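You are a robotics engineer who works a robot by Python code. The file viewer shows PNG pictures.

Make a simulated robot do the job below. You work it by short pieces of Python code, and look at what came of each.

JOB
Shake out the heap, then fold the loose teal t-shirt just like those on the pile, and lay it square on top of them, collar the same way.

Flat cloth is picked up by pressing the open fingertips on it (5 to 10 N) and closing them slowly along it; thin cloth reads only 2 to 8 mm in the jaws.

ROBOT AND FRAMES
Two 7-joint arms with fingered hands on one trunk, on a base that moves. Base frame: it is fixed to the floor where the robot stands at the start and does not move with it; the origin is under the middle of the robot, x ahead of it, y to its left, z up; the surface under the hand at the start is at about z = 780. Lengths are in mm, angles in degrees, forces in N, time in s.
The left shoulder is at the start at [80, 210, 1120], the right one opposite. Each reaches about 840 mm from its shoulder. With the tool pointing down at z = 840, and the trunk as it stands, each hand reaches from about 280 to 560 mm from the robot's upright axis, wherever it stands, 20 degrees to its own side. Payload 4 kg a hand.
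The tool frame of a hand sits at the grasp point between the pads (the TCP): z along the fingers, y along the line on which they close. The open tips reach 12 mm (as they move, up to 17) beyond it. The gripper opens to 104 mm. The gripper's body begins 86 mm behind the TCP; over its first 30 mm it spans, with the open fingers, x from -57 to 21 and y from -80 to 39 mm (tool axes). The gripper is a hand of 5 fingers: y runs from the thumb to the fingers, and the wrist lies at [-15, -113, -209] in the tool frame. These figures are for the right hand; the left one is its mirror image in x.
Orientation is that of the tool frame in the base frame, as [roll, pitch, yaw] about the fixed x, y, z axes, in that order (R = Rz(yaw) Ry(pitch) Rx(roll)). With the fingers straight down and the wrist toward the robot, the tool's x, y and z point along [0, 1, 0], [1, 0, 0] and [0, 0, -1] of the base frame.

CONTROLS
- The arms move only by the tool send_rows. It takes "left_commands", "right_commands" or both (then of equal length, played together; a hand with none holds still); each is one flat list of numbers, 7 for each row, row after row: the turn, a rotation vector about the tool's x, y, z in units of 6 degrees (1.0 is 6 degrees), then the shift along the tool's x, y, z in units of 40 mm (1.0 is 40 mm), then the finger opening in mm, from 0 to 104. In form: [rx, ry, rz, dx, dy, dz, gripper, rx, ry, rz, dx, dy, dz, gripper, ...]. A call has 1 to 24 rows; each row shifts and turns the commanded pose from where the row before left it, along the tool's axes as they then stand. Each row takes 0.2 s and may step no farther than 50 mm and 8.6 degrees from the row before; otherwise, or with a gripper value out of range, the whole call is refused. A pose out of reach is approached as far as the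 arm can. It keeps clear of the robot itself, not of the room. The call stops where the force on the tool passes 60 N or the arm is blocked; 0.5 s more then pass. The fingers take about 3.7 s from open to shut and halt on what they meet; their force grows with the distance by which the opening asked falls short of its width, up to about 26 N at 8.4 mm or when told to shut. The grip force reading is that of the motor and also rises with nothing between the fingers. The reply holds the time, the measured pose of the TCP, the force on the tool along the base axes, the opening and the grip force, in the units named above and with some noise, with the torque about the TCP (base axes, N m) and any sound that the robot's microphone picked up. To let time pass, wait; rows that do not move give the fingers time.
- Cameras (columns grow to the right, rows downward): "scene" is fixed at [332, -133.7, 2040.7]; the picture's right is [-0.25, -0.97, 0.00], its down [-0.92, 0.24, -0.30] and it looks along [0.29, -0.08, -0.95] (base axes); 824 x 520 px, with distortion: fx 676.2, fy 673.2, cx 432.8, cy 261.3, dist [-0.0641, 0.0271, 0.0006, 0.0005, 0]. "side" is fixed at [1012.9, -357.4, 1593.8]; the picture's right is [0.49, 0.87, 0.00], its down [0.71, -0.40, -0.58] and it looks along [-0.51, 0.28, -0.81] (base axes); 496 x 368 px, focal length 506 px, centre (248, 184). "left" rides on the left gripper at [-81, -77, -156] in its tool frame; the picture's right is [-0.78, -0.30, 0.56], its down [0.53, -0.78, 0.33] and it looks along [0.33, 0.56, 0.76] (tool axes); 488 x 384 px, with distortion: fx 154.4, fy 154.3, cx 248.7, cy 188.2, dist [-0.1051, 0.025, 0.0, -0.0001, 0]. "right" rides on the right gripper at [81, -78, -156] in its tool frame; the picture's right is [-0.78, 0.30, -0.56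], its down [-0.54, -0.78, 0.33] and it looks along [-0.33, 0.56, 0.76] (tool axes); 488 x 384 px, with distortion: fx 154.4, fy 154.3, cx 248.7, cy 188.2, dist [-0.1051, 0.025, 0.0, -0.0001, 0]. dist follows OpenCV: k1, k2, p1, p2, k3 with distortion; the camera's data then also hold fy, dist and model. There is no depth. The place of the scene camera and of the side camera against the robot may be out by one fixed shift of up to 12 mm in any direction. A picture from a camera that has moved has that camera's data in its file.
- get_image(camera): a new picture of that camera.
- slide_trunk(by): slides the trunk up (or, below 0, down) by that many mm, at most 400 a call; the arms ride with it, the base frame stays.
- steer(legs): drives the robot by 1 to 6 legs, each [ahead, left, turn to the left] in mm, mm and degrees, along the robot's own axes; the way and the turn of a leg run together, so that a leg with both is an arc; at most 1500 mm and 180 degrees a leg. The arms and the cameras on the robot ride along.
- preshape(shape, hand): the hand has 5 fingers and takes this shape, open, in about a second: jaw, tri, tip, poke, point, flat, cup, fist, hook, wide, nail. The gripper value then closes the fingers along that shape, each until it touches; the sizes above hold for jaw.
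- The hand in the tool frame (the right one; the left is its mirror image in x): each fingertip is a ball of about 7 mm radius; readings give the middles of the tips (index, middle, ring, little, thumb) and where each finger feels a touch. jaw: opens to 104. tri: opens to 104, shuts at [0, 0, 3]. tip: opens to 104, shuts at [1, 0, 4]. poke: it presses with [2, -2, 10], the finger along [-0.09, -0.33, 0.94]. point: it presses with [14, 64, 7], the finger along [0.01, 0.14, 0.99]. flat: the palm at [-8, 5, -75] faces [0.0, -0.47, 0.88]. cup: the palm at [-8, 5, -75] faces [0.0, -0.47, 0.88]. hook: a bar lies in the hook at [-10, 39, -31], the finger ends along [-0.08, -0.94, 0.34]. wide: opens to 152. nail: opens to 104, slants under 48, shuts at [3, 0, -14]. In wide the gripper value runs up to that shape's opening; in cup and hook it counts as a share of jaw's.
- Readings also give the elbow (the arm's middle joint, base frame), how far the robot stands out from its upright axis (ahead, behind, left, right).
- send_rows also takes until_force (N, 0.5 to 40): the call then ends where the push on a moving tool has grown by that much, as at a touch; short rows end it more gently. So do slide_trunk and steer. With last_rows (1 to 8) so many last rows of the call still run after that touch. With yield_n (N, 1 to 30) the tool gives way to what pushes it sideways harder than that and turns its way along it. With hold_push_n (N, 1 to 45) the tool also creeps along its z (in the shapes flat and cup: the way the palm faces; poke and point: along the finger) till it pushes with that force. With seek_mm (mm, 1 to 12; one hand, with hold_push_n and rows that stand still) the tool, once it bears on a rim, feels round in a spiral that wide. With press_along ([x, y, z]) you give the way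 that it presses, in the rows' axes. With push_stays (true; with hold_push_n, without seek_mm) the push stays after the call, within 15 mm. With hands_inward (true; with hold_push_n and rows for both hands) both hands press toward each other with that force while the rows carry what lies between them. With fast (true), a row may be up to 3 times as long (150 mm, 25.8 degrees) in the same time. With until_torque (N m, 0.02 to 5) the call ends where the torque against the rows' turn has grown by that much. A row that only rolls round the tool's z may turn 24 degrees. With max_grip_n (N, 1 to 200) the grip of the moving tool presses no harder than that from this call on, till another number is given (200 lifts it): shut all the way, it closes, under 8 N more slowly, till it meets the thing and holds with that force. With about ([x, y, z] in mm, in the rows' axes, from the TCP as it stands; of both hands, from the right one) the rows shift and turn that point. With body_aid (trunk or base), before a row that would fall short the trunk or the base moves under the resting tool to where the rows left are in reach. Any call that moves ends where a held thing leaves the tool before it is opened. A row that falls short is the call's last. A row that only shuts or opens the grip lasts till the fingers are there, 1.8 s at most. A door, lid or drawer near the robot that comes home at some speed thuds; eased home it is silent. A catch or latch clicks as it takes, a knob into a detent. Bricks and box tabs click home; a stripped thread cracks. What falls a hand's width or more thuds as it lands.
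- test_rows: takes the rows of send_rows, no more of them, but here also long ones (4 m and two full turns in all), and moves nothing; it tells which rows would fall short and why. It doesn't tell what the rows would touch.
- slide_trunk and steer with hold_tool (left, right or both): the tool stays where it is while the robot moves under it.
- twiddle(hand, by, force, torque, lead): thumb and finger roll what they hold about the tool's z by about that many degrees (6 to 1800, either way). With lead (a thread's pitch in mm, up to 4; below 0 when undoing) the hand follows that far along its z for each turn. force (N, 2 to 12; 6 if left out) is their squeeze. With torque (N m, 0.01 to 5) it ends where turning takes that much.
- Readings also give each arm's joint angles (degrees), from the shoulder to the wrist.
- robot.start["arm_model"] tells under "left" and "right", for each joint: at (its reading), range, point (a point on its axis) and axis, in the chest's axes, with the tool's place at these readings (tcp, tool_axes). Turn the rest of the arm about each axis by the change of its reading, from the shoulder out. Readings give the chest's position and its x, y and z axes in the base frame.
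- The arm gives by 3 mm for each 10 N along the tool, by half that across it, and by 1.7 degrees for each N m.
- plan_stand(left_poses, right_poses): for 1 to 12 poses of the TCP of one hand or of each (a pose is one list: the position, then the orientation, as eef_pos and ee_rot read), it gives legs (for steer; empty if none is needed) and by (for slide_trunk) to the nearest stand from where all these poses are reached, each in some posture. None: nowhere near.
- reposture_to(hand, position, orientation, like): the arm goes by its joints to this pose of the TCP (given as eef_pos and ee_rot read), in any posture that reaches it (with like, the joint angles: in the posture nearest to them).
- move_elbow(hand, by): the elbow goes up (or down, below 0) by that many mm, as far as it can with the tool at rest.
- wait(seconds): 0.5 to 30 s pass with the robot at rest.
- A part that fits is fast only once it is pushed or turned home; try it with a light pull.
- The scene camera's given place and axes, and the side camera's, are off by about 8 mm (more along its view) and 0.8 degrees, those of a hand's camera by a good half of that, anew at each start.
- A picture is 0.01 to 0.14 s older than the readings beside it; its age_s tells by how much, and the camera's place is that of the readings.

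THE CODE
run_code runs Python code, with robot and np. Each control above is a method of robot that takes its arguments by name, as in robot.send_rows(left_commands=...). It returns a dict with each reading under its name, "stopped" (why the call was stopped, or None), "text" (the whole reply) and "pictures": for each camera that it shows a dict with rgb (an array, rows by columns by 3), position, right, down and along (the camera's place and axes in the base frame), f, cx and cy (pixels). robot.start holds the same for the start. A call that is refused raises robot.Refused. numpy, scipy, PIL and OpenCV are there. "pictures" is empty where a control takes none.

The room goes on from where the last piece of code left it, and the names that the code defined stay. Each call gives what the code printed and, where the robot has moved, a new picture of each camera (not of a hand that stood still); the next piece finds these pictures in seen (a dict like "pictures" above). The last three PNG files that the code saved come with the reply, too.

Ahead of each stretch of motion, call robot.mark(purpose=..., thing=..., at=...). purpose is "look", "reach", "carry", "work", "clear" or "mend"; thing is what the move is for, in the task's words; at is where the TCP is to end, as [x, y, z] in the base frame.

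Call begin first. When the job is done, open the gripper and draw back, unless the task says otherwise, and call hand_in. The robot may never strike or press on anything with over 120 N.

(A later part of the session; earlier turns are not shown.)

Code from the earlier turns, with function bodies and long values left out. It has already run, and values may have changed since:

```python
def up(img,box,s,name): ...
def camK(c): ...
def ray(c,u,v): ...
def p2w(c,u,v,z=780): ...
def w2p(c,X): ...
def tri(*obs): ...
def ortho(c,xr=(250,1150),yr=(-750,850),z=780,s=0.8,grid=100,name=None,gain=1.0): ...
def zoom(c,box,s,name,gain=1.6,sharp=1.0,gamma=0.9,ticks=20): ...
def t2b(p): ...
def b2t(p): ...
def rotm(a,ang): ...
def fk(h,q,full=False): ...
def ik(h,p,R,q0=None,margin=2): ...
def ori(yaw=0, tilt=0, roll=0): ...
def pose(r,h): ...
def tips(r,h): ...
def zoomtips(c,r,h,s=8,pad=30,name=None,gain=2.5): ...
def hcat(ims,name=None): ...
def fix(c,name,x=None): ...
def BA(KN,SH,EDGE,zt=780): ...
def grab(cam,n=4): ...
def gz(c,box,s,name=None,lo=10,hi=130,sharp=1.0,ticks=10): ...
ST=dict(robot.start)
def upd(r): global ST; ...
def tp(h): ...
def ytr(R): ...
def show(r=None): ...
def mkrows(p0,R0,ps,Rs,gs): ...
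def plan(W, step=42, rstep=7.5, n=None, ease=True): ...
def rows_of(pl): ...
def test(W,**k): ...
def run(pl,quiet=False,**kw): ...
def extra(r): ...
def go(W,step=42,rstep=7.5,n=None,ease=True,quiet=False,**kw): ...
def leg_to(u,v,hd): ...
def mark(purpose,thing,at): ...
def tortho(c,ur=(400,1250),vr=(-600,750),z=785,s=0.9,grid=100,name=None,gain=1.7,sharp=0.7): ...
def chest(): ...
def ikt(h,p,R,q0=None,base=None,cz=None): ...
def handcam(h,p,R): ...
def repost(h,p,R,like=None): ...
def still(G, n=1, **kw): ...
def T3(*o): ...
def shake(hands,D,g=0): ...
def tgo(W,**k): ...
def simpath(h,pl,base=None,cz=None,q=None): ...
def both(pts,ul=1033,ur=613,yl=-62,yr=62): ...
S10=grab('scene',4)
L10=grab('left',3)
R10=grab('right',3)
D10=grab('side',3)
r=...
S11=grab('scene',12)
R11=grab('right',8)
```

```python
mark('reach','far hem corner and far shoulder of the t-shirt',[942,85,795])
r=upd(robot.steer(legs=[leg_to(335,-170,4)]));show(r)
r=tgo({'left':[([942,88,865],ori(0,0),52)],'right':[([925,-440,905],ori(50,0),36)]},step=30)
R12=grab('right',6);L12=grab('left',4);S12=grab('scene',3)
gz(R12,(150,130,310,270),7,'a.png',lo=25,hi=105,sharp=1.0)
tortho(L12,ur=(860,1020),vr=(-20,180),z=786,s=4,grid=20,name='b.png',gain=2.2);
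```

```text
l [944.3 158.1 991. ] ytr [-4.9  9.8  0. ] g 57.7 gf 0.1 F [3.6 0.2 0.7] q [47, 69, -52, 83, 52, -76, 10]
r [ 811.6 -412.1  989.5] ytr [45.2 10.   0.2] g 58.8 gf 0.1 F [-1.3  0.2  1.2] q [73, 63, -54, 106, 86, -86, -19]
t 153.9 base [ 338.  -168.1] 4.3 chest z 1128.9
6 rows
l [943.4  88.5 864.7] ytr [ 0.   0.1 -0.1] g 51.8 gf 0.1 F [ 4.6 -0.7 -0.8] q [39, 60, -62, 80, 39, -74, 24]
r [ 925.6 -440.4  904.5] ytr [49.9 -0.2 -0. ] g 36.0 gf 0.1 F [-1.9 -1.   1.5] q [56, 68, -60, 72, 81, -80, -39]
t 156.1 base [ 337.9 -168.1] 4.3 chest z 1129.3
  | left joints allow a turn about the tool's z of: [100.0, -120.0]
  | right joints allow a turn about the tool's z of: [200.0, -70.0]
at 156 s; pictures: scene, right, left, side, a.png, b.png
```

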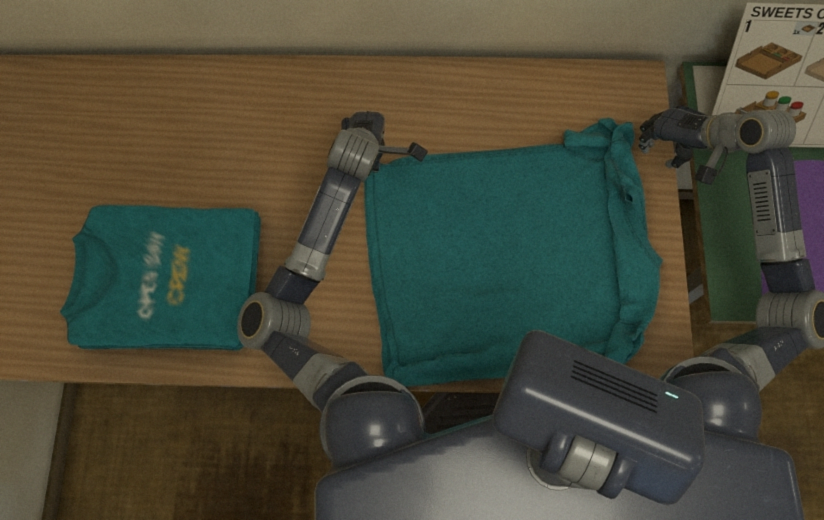

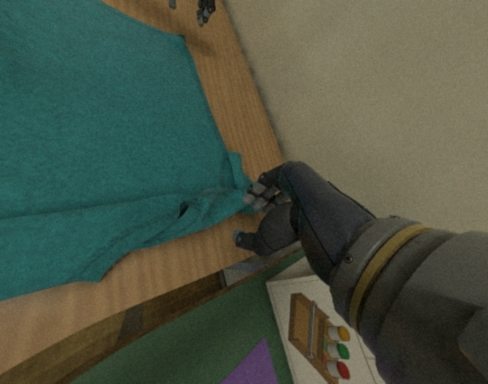

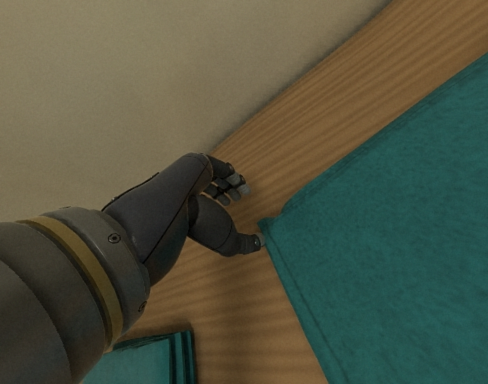

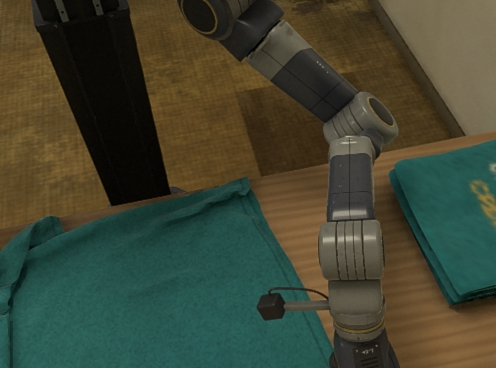

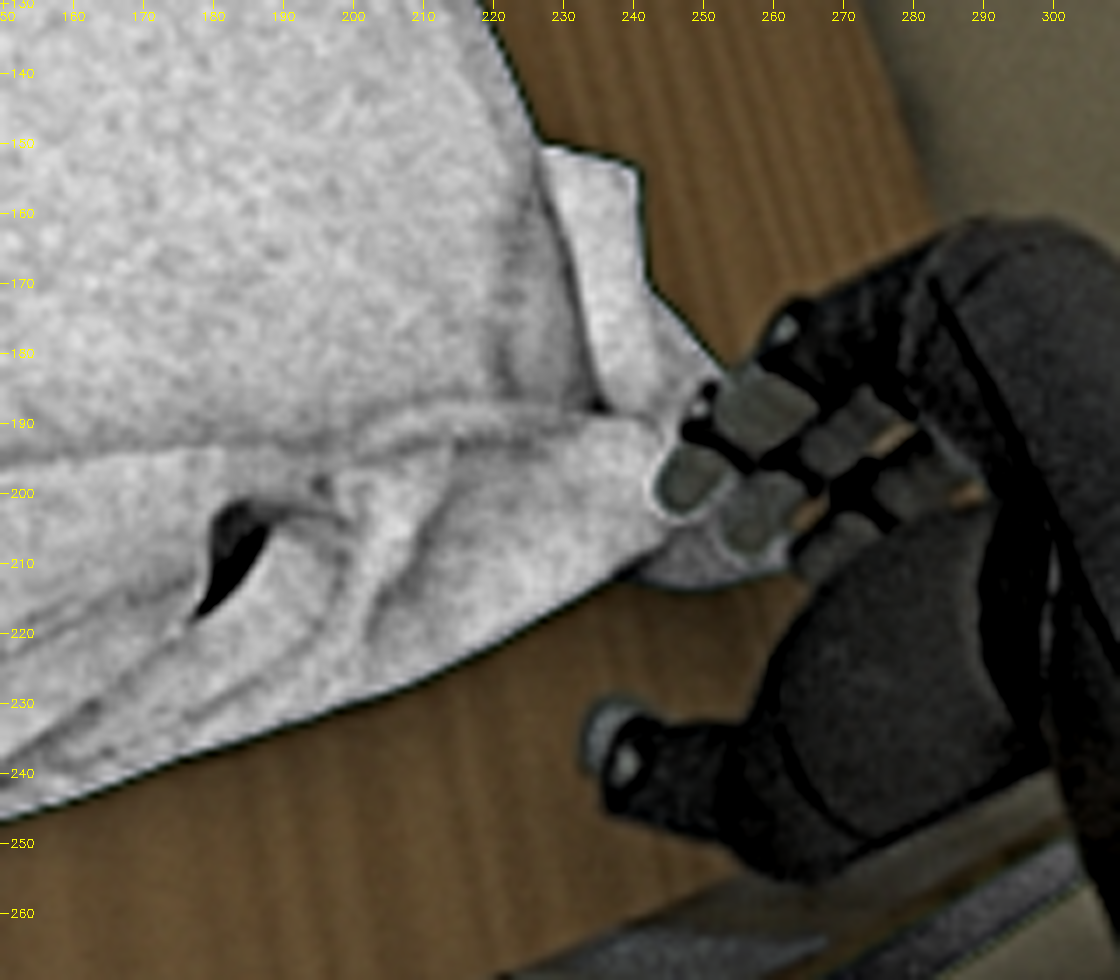

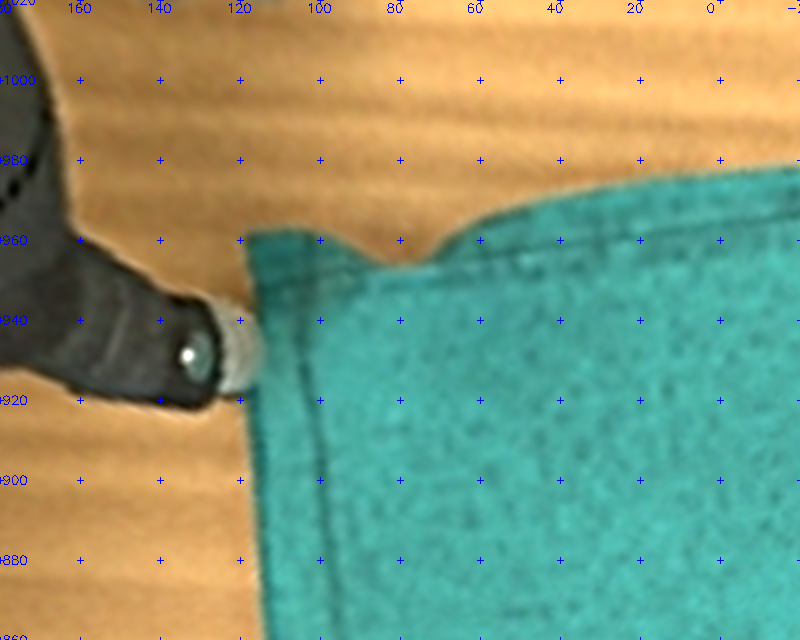

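```python
print('neck tip',T3((S11,625,199),(R12,182,202),(R11,237,214)))
print('hole end',T3((S11,631,201),(R12,178,217),(R11,237,220)))
print('neck base',T3((S11,621,186),(R12,195,198)))
print('bump',T3((S11,625,177),(R12,207,203)))
print('seam mid',T3((S11,614,163),(R12,215,192)))
print('band edge',T3((S11,604,160),(R12,218,187)))
print('sleeve corner',T3((S11,565,131),(R12,240,153)),T3((S11,564,145),(R12,227,150)))
print('front edge',T3((S11,631,148),(R12,237,212)))
print('r neck',T3((S11,662,259),(R12,98,281),(R11,200,259)))
tortho(R12,ur=(720,1100),vr=(-520,-260),z=800,s=3,grid=20,name='a.png',gain=2.2);
```

```text
neck tip ([871.0, -394.0, 822.0], [3.3, 4.6, 1.5])
hole end ([867.0, -410.0, 815.0], [1.1, 1.7, 1.2])
neck base ([895.0, -388.0, 825.0], [0.5, 0.5])
bump ([915.0, -398.0, 822.0], [0.3, 0.3])
seam mid ([941.0, -379.0, 818.0], [5.2, 5.2])
band edge ([958.0, -365.0, 799.0], [4.1, 4.1])
sleeve corner ([1026.0, -289.0, 805.0], [1.5, 1.5]) ([992.0, -284.0, 807.0], [0.7, 0.7])
front edge ([988.0, -422.0, 796.0], [4.2, 4.2])
r neck ([760.0, -469.0, 783.0], [2.0, 1.2, 2.0])
at 156 s; pictures: a.png
```

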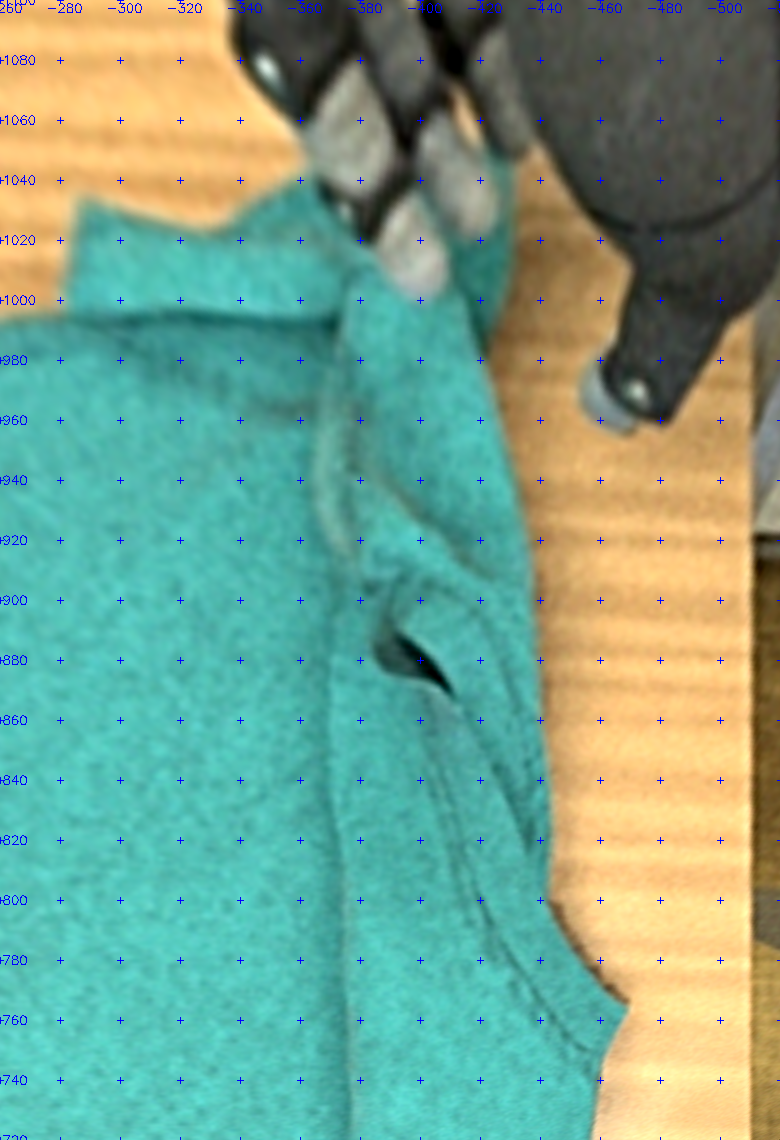

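```python
r=tgo({'left':[([941,88,835],ori(0,0),52),([941,88,803],ori(0,0),52)],'right':[([952,-378,860],ori(68,0),40),([952,-378,818],ori(68,0),40)]},step=24,quiet=True)
r=go({'left':[([941,88,788],ori(0,0),52)],'right':[([952,-378,803],ori(68,0),40)]},step=4,ease=False,until_force=6)
r=still({'left':[52,52,52,45,38,31,24,17,10,3,0,0,0]},hold_push_n=7)
R13=grab('right',2);L13=grab('left',2)
hcat([zoom(L13,(190,150,330,280),4,None,gain=2.4),zoom(R13,(170,140,310,270),4,None,gain=2.4)],'a.png');
```

```text
4 rows
STOPPED stopped in row 4 (left hand): the force on the tool changed by as much as was asked; the commanded pose now lies on the row's line, as far along as the tool got
l [941.   87.7 793.6] ytr [-0.1 -0.1  0.4] g 52.1 gf 0.0 F [-1.  -0.7  2.2] q [40, 52, -66, 77, 33, -65, 23]
r [ 951.1 -378.1  806.1] ytr [68.   0.2  0.1] g 36.8 gf 0.0 F [-0.3 -0.2 -0.9] q [42, 62, -62, 55, 84, -76, -63]
t 159.5 base [ 337.9 -168.1] 4.3 chest z 1129.8
  | left joints allow a turn about the tool's z of: [90.0, -120.0]
  | right joints allow a turn about the tool's z of: [190.0, -40.0]
  | stopped in row 4 (left hand): the force on the tool changed by as much as was asked; the commanded pose now lies on the row's line, as far along as the tool got
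l [941.5  89.6 791.9] ytr [0.1 0.3 0.3] g 7.3 gf 26.1 F [-1.5  0.4  8.4] q [40, 52, -66, 77, 33, -65, 22]
r [ 951.7 -378.5  806.7] ytr [68.   0.2  0. ] g 36.8 gf 0.1 F [-0.2  0.3 -1.1] q [42, 62, -62, 54, 84, -76, -63]
t 164.2 base [ 337.9 -168.1] 4.3 chest z 1129.8
  | left_mean force: [-2.41, -0.31, 6.38]
  | left_touch: [[-8.9, 12.2, 12.3], -, -, -, -]
  | right_mean force: [-0.2, -0.49, -1.08]
  | left joints allow a turn about the tool's z of: [90.0, -110.0]
at 164 s; pictures: scene, right, left, side, a.png
```

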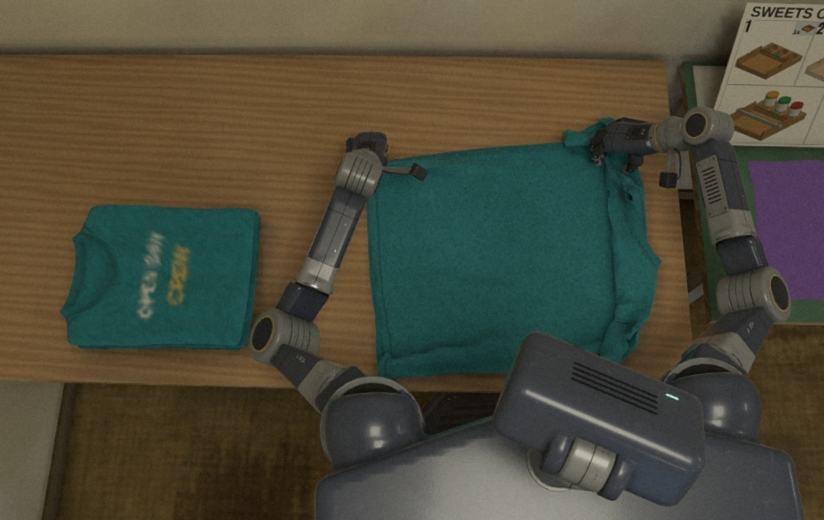

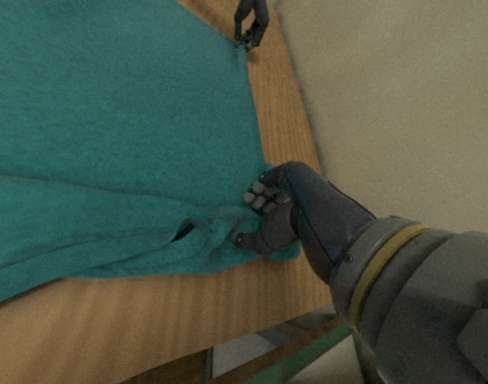

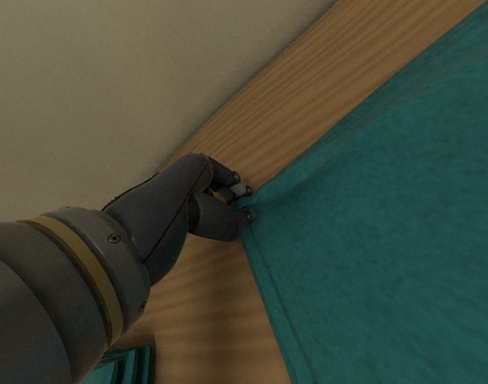

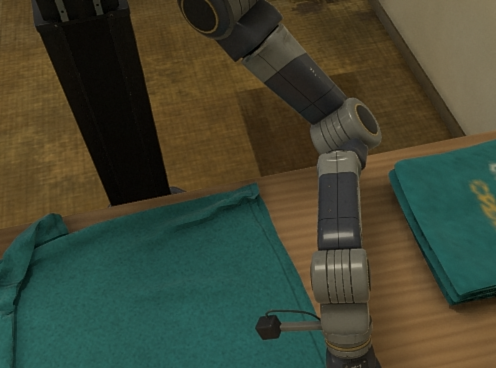

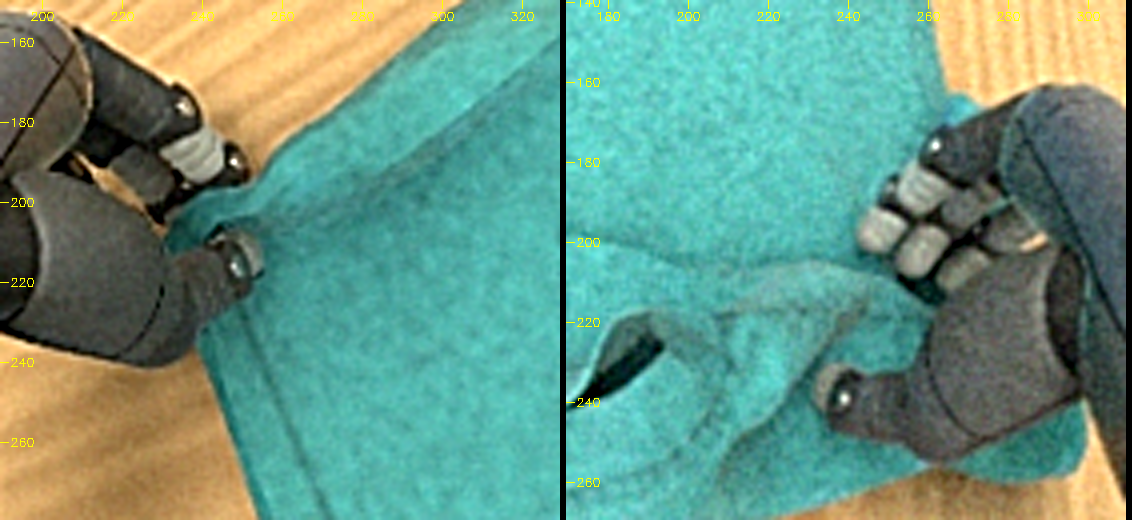

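```python
r=go({'right':[([952,-378,802],ori(68,0),30)]},step=4,ease=False,quiet=True)
r=still({'right':[22,15,8,0,0,0]})
if ST['right_grip_width']>1:
    mark('work','t-shirt: stretch the far side flat',[985,175,815])
    r=tgo({'left':[([950,100,812],ori(0,0),0),([985,165,818],ori(0,0),0)],'right':[([950,-380,850],ori(68,0),0),([945,-388,880],ori(68,0),0)]},step=16)
```

```text
l [941.8  87.2 792.6] ytr [-0.1  0.5  0.2] g 5.2 gf 26.4 F [-2.5 -1.6  8.7] q [40, 52, -66, 77, 33, -64, 22]
r [ 952.1 -377.4  802.1] ytr [68.  -0.3 -0.1] g 2.8 gf 25.6 F [-0.7 -0.8  0.4] q [41, 62, -62, 54, 84, -75, -63]
t 167.7 base [ 337.9 -168.1] 4.3 chest z 1129.9
  | left_mean force: [-2.92, -0.43, 8.93]
  | left_touch: [[-7.3, 12.5, 12.5], -, -, -, -]
  | right_mean force: [-0.11, -0.43, 0.13]
  | right joints allow a turn about the tool's z of: [190.0, -40.0]
9 rows
l [984.5 165.8 812.2] ytr [ 0.3 -0.7  0.2] g 4.9 gf 26.1 F [-0.5 -2.4 -1.9] q [38, 60, -60, 60, 44, -62, 8]
r [ 945.7 -387.5  879.5] ytr [68.   0.1  0.1] g 0.3 gf 25.7 F [ 0.8  1.1 -0.5] q [44, 69, -59, 60, 86, -83, -57]
t 170.6 base [ 337.9 -168.1] 4.3 chest z 1130.6
  | left joints allow a turn about the tool's z of: [60.0, -100.0]
  | right joints allow a turn about the tool's z of: [200.0, -50.0]
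at 171 s; pictures: scene, right, left, side
```

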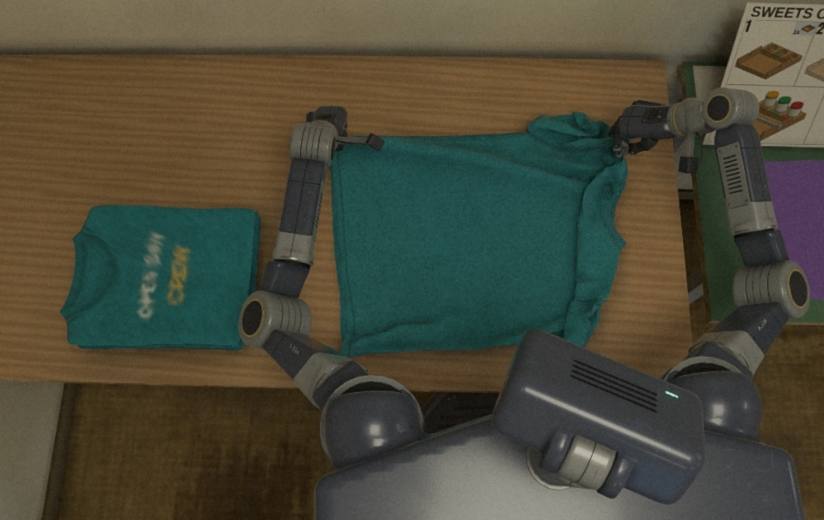

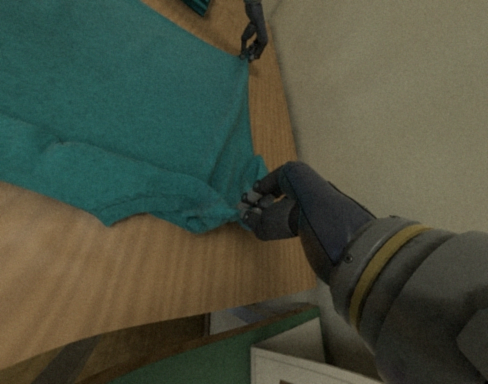

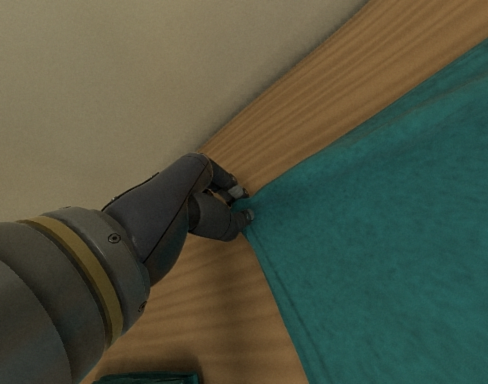

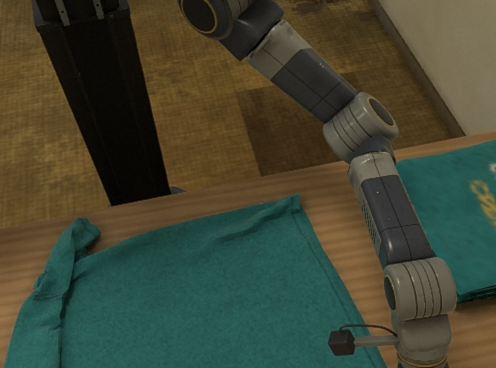

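```python
S14=grab('scene',4);R14=grab('right',3)
tortho(S14,ur=(480,1150),vr=(-520,280),z=788,s=1.5,grid=50,name='a.png',gain=2);
gz(R14,(80,130,310,260),5,'b.png',lo=25,hi=105,sharp=1.0,ticks=20);
```

```text
at 171 s; pictures: a.png, b.png
```

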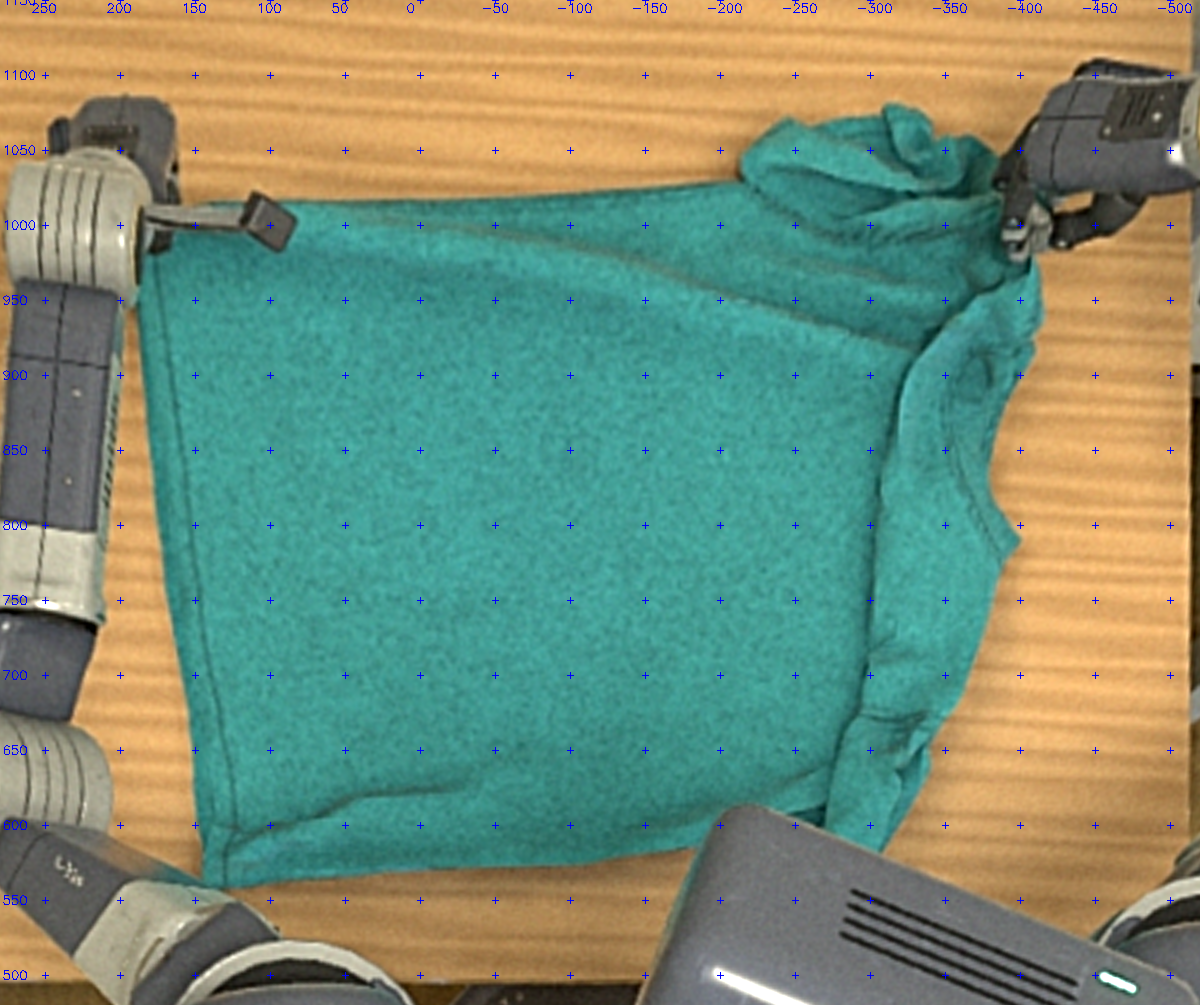

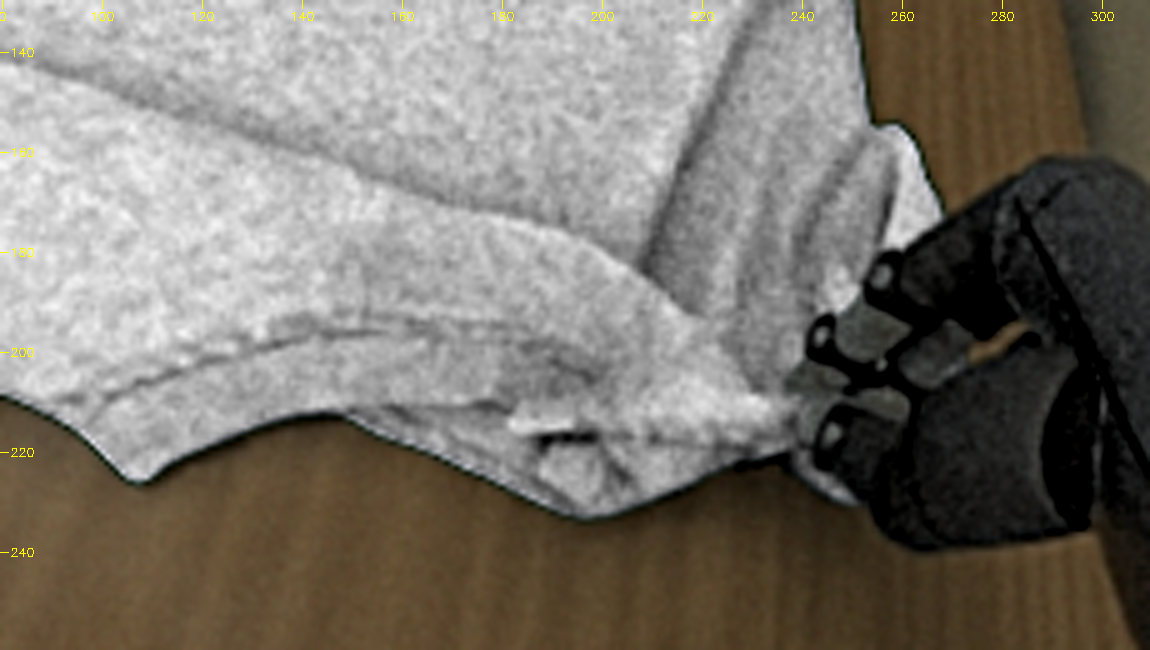

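```python
r=tgo({'left':[([988,190,810],ori(0,0),0)],'right':[([960,-410,850],ori(68,0),0)]},step=10,ease=False)
S14=grab('scene',4);R14=grab('right',3)
tortho(S14,ur=(480,1150),vr=(-520,280),z=788,s=1.5,grid=50,name='a.png',gain=2);
gz(R14,(60,130,310,260),5,'b.png',lo=25,hi=105,sharp=1.0,ticks=20);
```

```text
4 rows
l [987.8 189.3 809.3] ytr [-0.3  0.1 -0.4] g 4.9 gf 26.0 F [-1.5 -1.2 -1.1] q [40, 61, -59, 57, 48, -59, 3]
r [ 959.7 -410.   849.6] ytr [68.   0.1  0.1] g 0.3 gf 26.3 F [-0.6  0.6  1.2] q [43, 68, -59, 52, 86, -81, -64]
t 172.3 base [ 337.9 -168.1] 4.3 chest z 1129.4
  | left joints allow a turn about the tool's z of: [50.0, -100.0]
  | right joints allow a turn about the tool's z of: [200.0, -40.0]
at 172 s; pictures: scene, right, left, side, a.png, b.png
```

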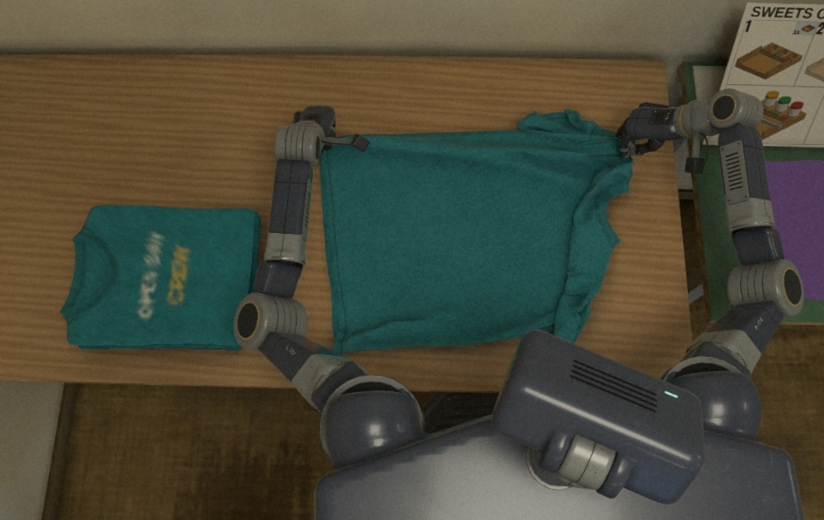

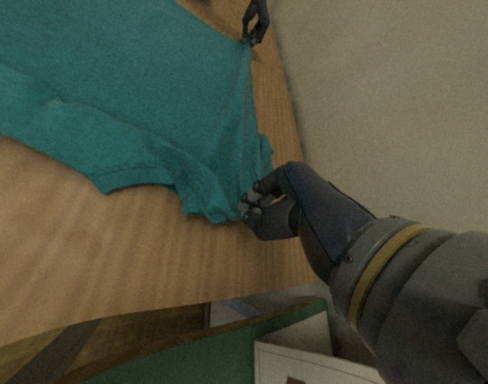

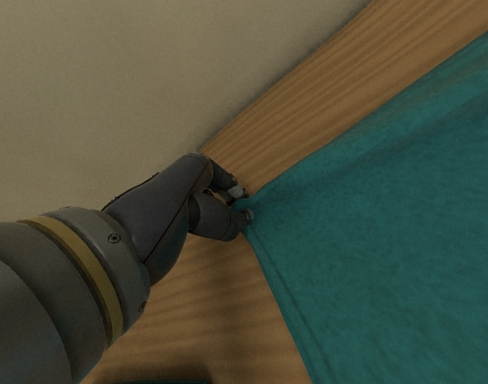

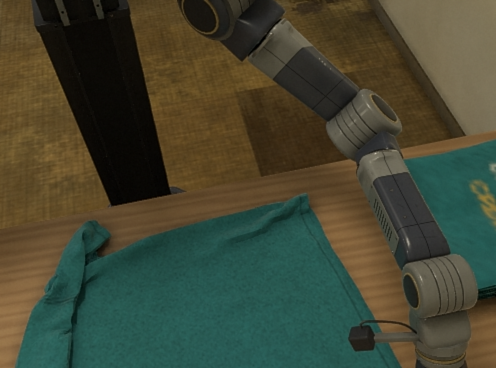

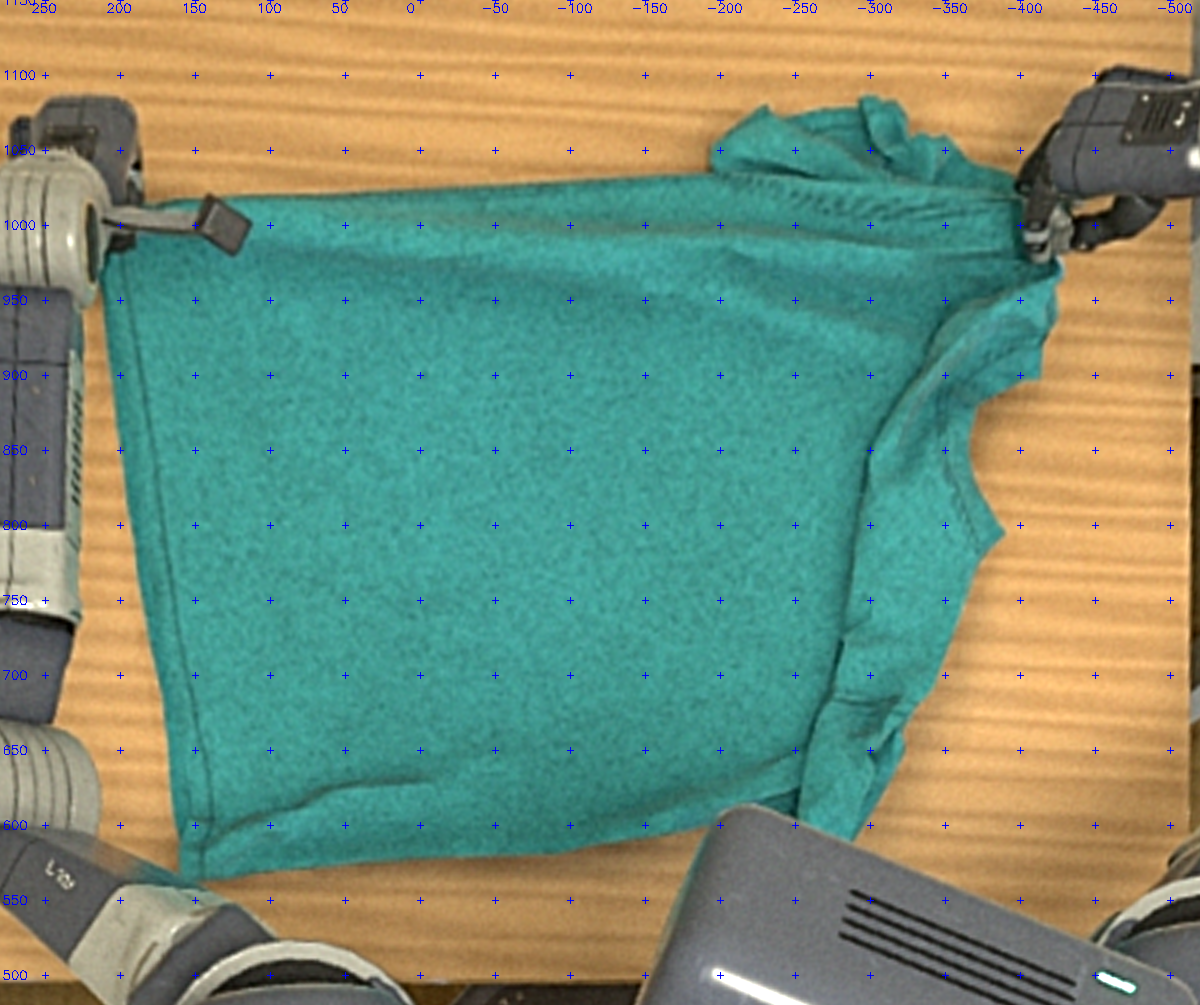

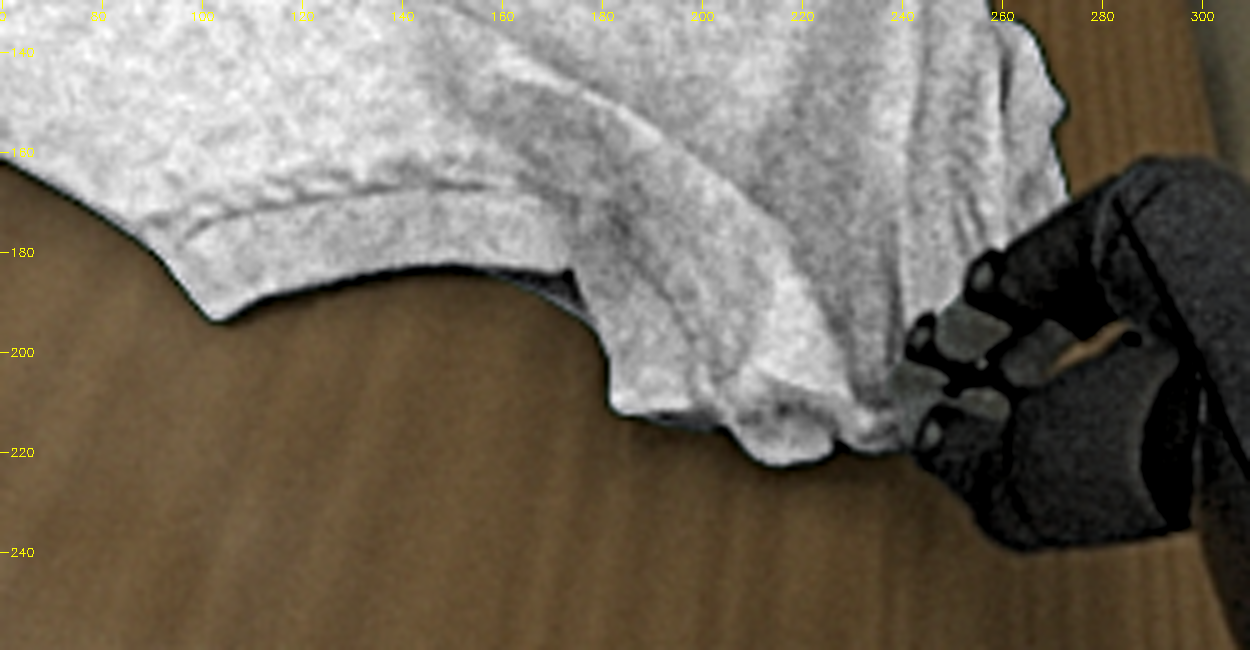

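```python
r=tgo({'left':[([988,190,800],ori(0,0),0)],'right':[([972,-414,798],ori(72,0),0)]},step=14,quiet=True)
mark('reach','near shoulder of the t-shirt',[718,-348,793])
still({'right':[30]})
r=tgo({'right':[([968,-420,860],ori(70,0),36),([850,-400,900],ori(66,0),36),([720,-355,860],ori(62,0),36)]},step=36)
S15=grab('scene',4);R15=grab('right',4);D15=grab('side',4)
tortho(S15,ur=(480,1150),vr=(-520,280),z=788,s=1.5,grid=50,name='a.png',gain=2);
tortho(R15,ur=(560,860),vr=(-440,-180),z=792,s=3.5,grid=20,name='b.png',gain=2.2);
gz(D15,(0,200,160,368),6,'c.png',lo=25,hi=115,sharp=1.0,ticks=20);
```

```text
l [988.  189.8 800.6] ytr [ 0.2 -0.   0.1] g 4.9 gf 26.1 F [-1.  -3.2 -0.4] q [39, 60, -60, 57, 46, -58, 4]
r [ 972.1 -414.4  798.7] ytr [71.8 -0.2 -0.2] g 30.1 gf 0.1 F [ 0.6 -0.3  0.6] q [38, 66, -58, 40, 86, -79, -76]
t 174.8 base [ 337.9 -168.1] 4.3 chest z 1129.4
  | left_mean force: [-1.66, -2.23, -0.93]
  | right_mean force: [-0.14, -0.02, 1.09]
  | right joints allow a turn about the tool's z of: [190.0, -20.0]
11 rows
l [987.6 190.2 799.9] ytr [ 0.2 -0.   0.1] g 4.9 gf 26.1 F [-0.6 -1.3 -0.4] q [39, 60, -60, 56, 46, -58, 4]
r [ 719.5 -356.2  860.4] ytr [62.5  0.1 -0. ] g 35.0 gf 0.0 F [-0.2  1.2 -0.3] q [83, 43, -75, 119, 73, -90, -34]
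t 177.5 base [ 337.9 -168.1] 4.3 chest z 1129.3
  | right joints allow a turn about the tool's z of: [90.0, -180.0]
at 177 s; pictures: scene, right, left, side, a.png, b.png, c.png
```

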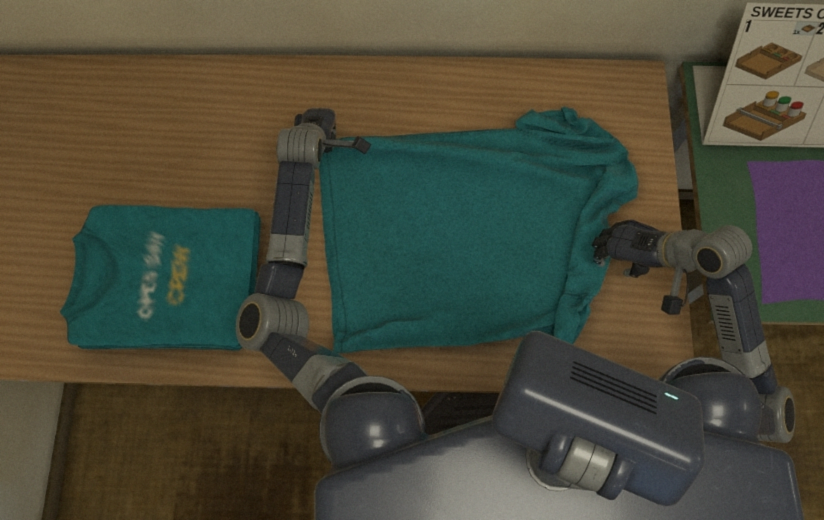

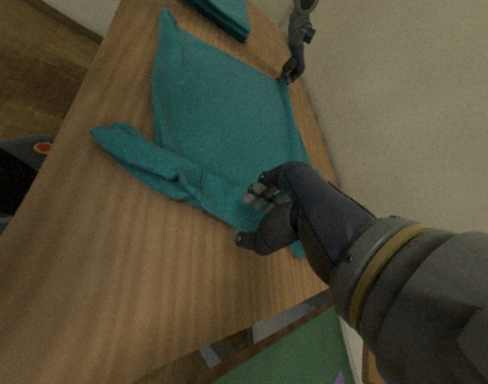

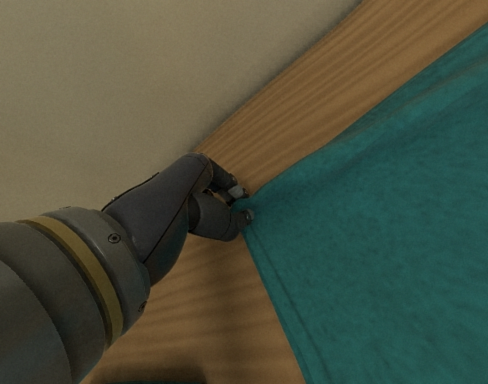

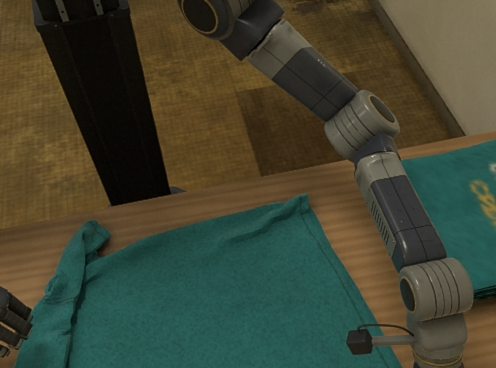

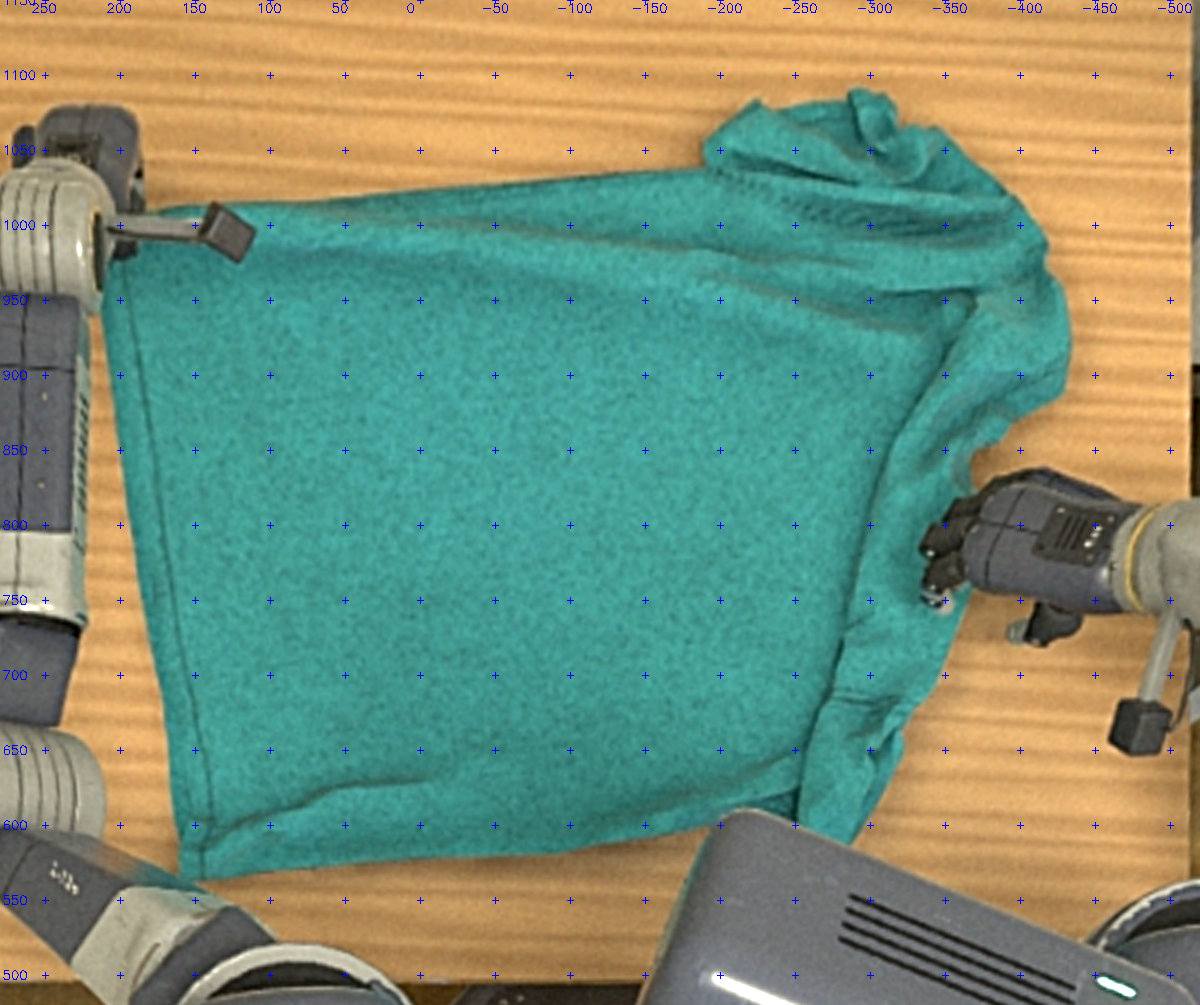

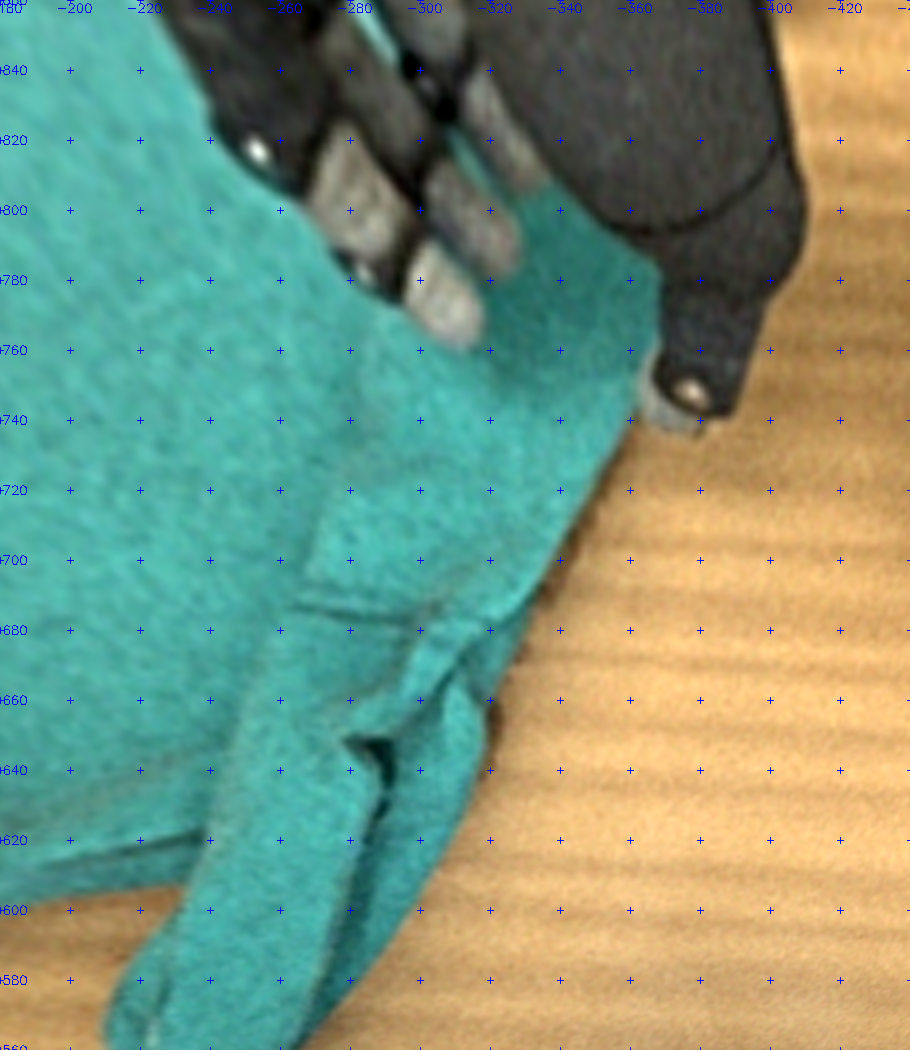

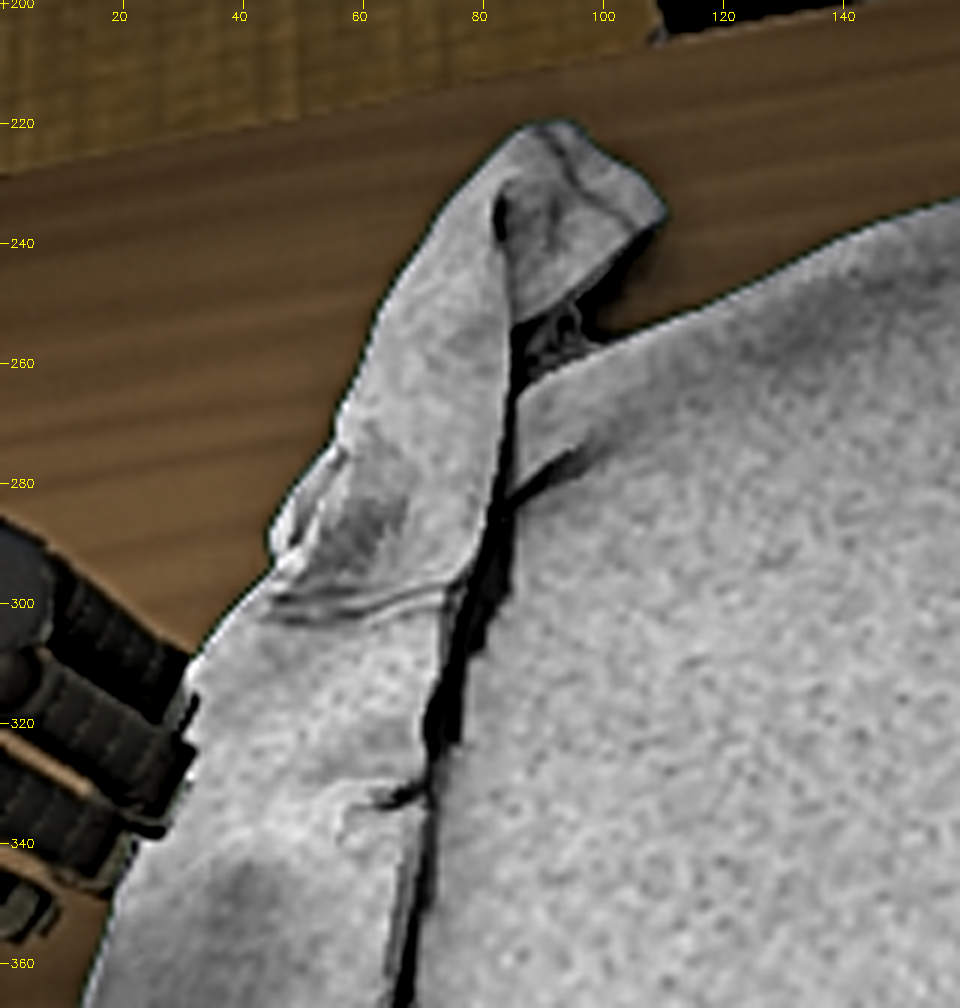

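```python
r=go({'right':[([709,-342,812],ori(62,0),36)]},step=20,quiet=True)
r=go({'right':[([709,-342,795],ori(62,0),36)]},step=4.5,ease=False,until_force=6)
r=still({'right':[29,22,15,8,0,0,0]})
if ST['right_grip_width']>0.8:
    mark('work','t-shirt: pull the near shoulder flat',[698,-450,800])
    r=tgo({'right':[([708,-355,840],ori(66,0),0),([702,-410,855],ori(76,0),0),([697,-450,815],ori(82,0),0)]},step=18)
    S15=grab('scene',4);R15=grab('right',4);D15=grab('side',4)
    tortho(S15,ur=(480,1150),vr=(-520,280),z=788,s=1.5,grid=50,name='a.png',gain=2);
```

```text
4 rows
l [987.2 190.3 800.1] ytr [ 0.2 -0.   0.1] g 4.9 gf 25.9 F [ 0.  -0.8 -1. ] q [39, 60, -60, 56, 46, -58, 4]
r [ 708.8 -341.8  797.1] ytr [62.   0.4  0. ] g 35.0 gf 0.0 F [0.3 0.2 6. ] q [95, 33, -92, 118, 62, -84, -42]
t 179.7 base [ 337.9 -168.1] 4.3 chest z 1130.3
  | right joints allow a turn about the tool's z of: [170.0, -190.0]
l [987.4 190.2 799.9] ytr [ 0.2 -0.   0.1] g 4.9 gf 26.2 F [ 0.9 -1.4 -0.2] q [39, 60, -60, 56, 46, -58, 4]
r [ 709.3 -342.1  796.3] ytr [62.  -0.1 -0.1] g 8.4 gf 25.9 F [-0.7  0.   3.8] q [95, 34, -92, 118, 62, -84, -42]
t 182.2 base [ 337.9 -168.1] 4.3 chest z 1130.2
  | left_mean force: [-0.58, -1.69, -1.24]
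  | right_mean force: [0.23, 0.64, 3.33]
  | right joints allow a turn about the tool's z of: [170.0, -190.0]
10 rows
l [987.6 190.1 800. ] ytr [ 0.2 -0.   0.1] g 4.9 gf 26.1 F [-0.9 -3.  -0.2] q [39, 60, -60, 56, 46, -58, 4]
r [ 696.1 -450.5  813.5] ytr [81.9  0.2  0.1] g 3.1 gf 25.8 F [-0.6  1.9 -0.2] q [94, 46, -77, 103, 84, -99, -72]
t 184.7 base [ 337.9 -168.1] 4.3 chest z 1129.8
  | right joints allow a turn about the tool's z of: [170.0, -140.0]
at 185 s; pictures: scene, right, side, a.png
```

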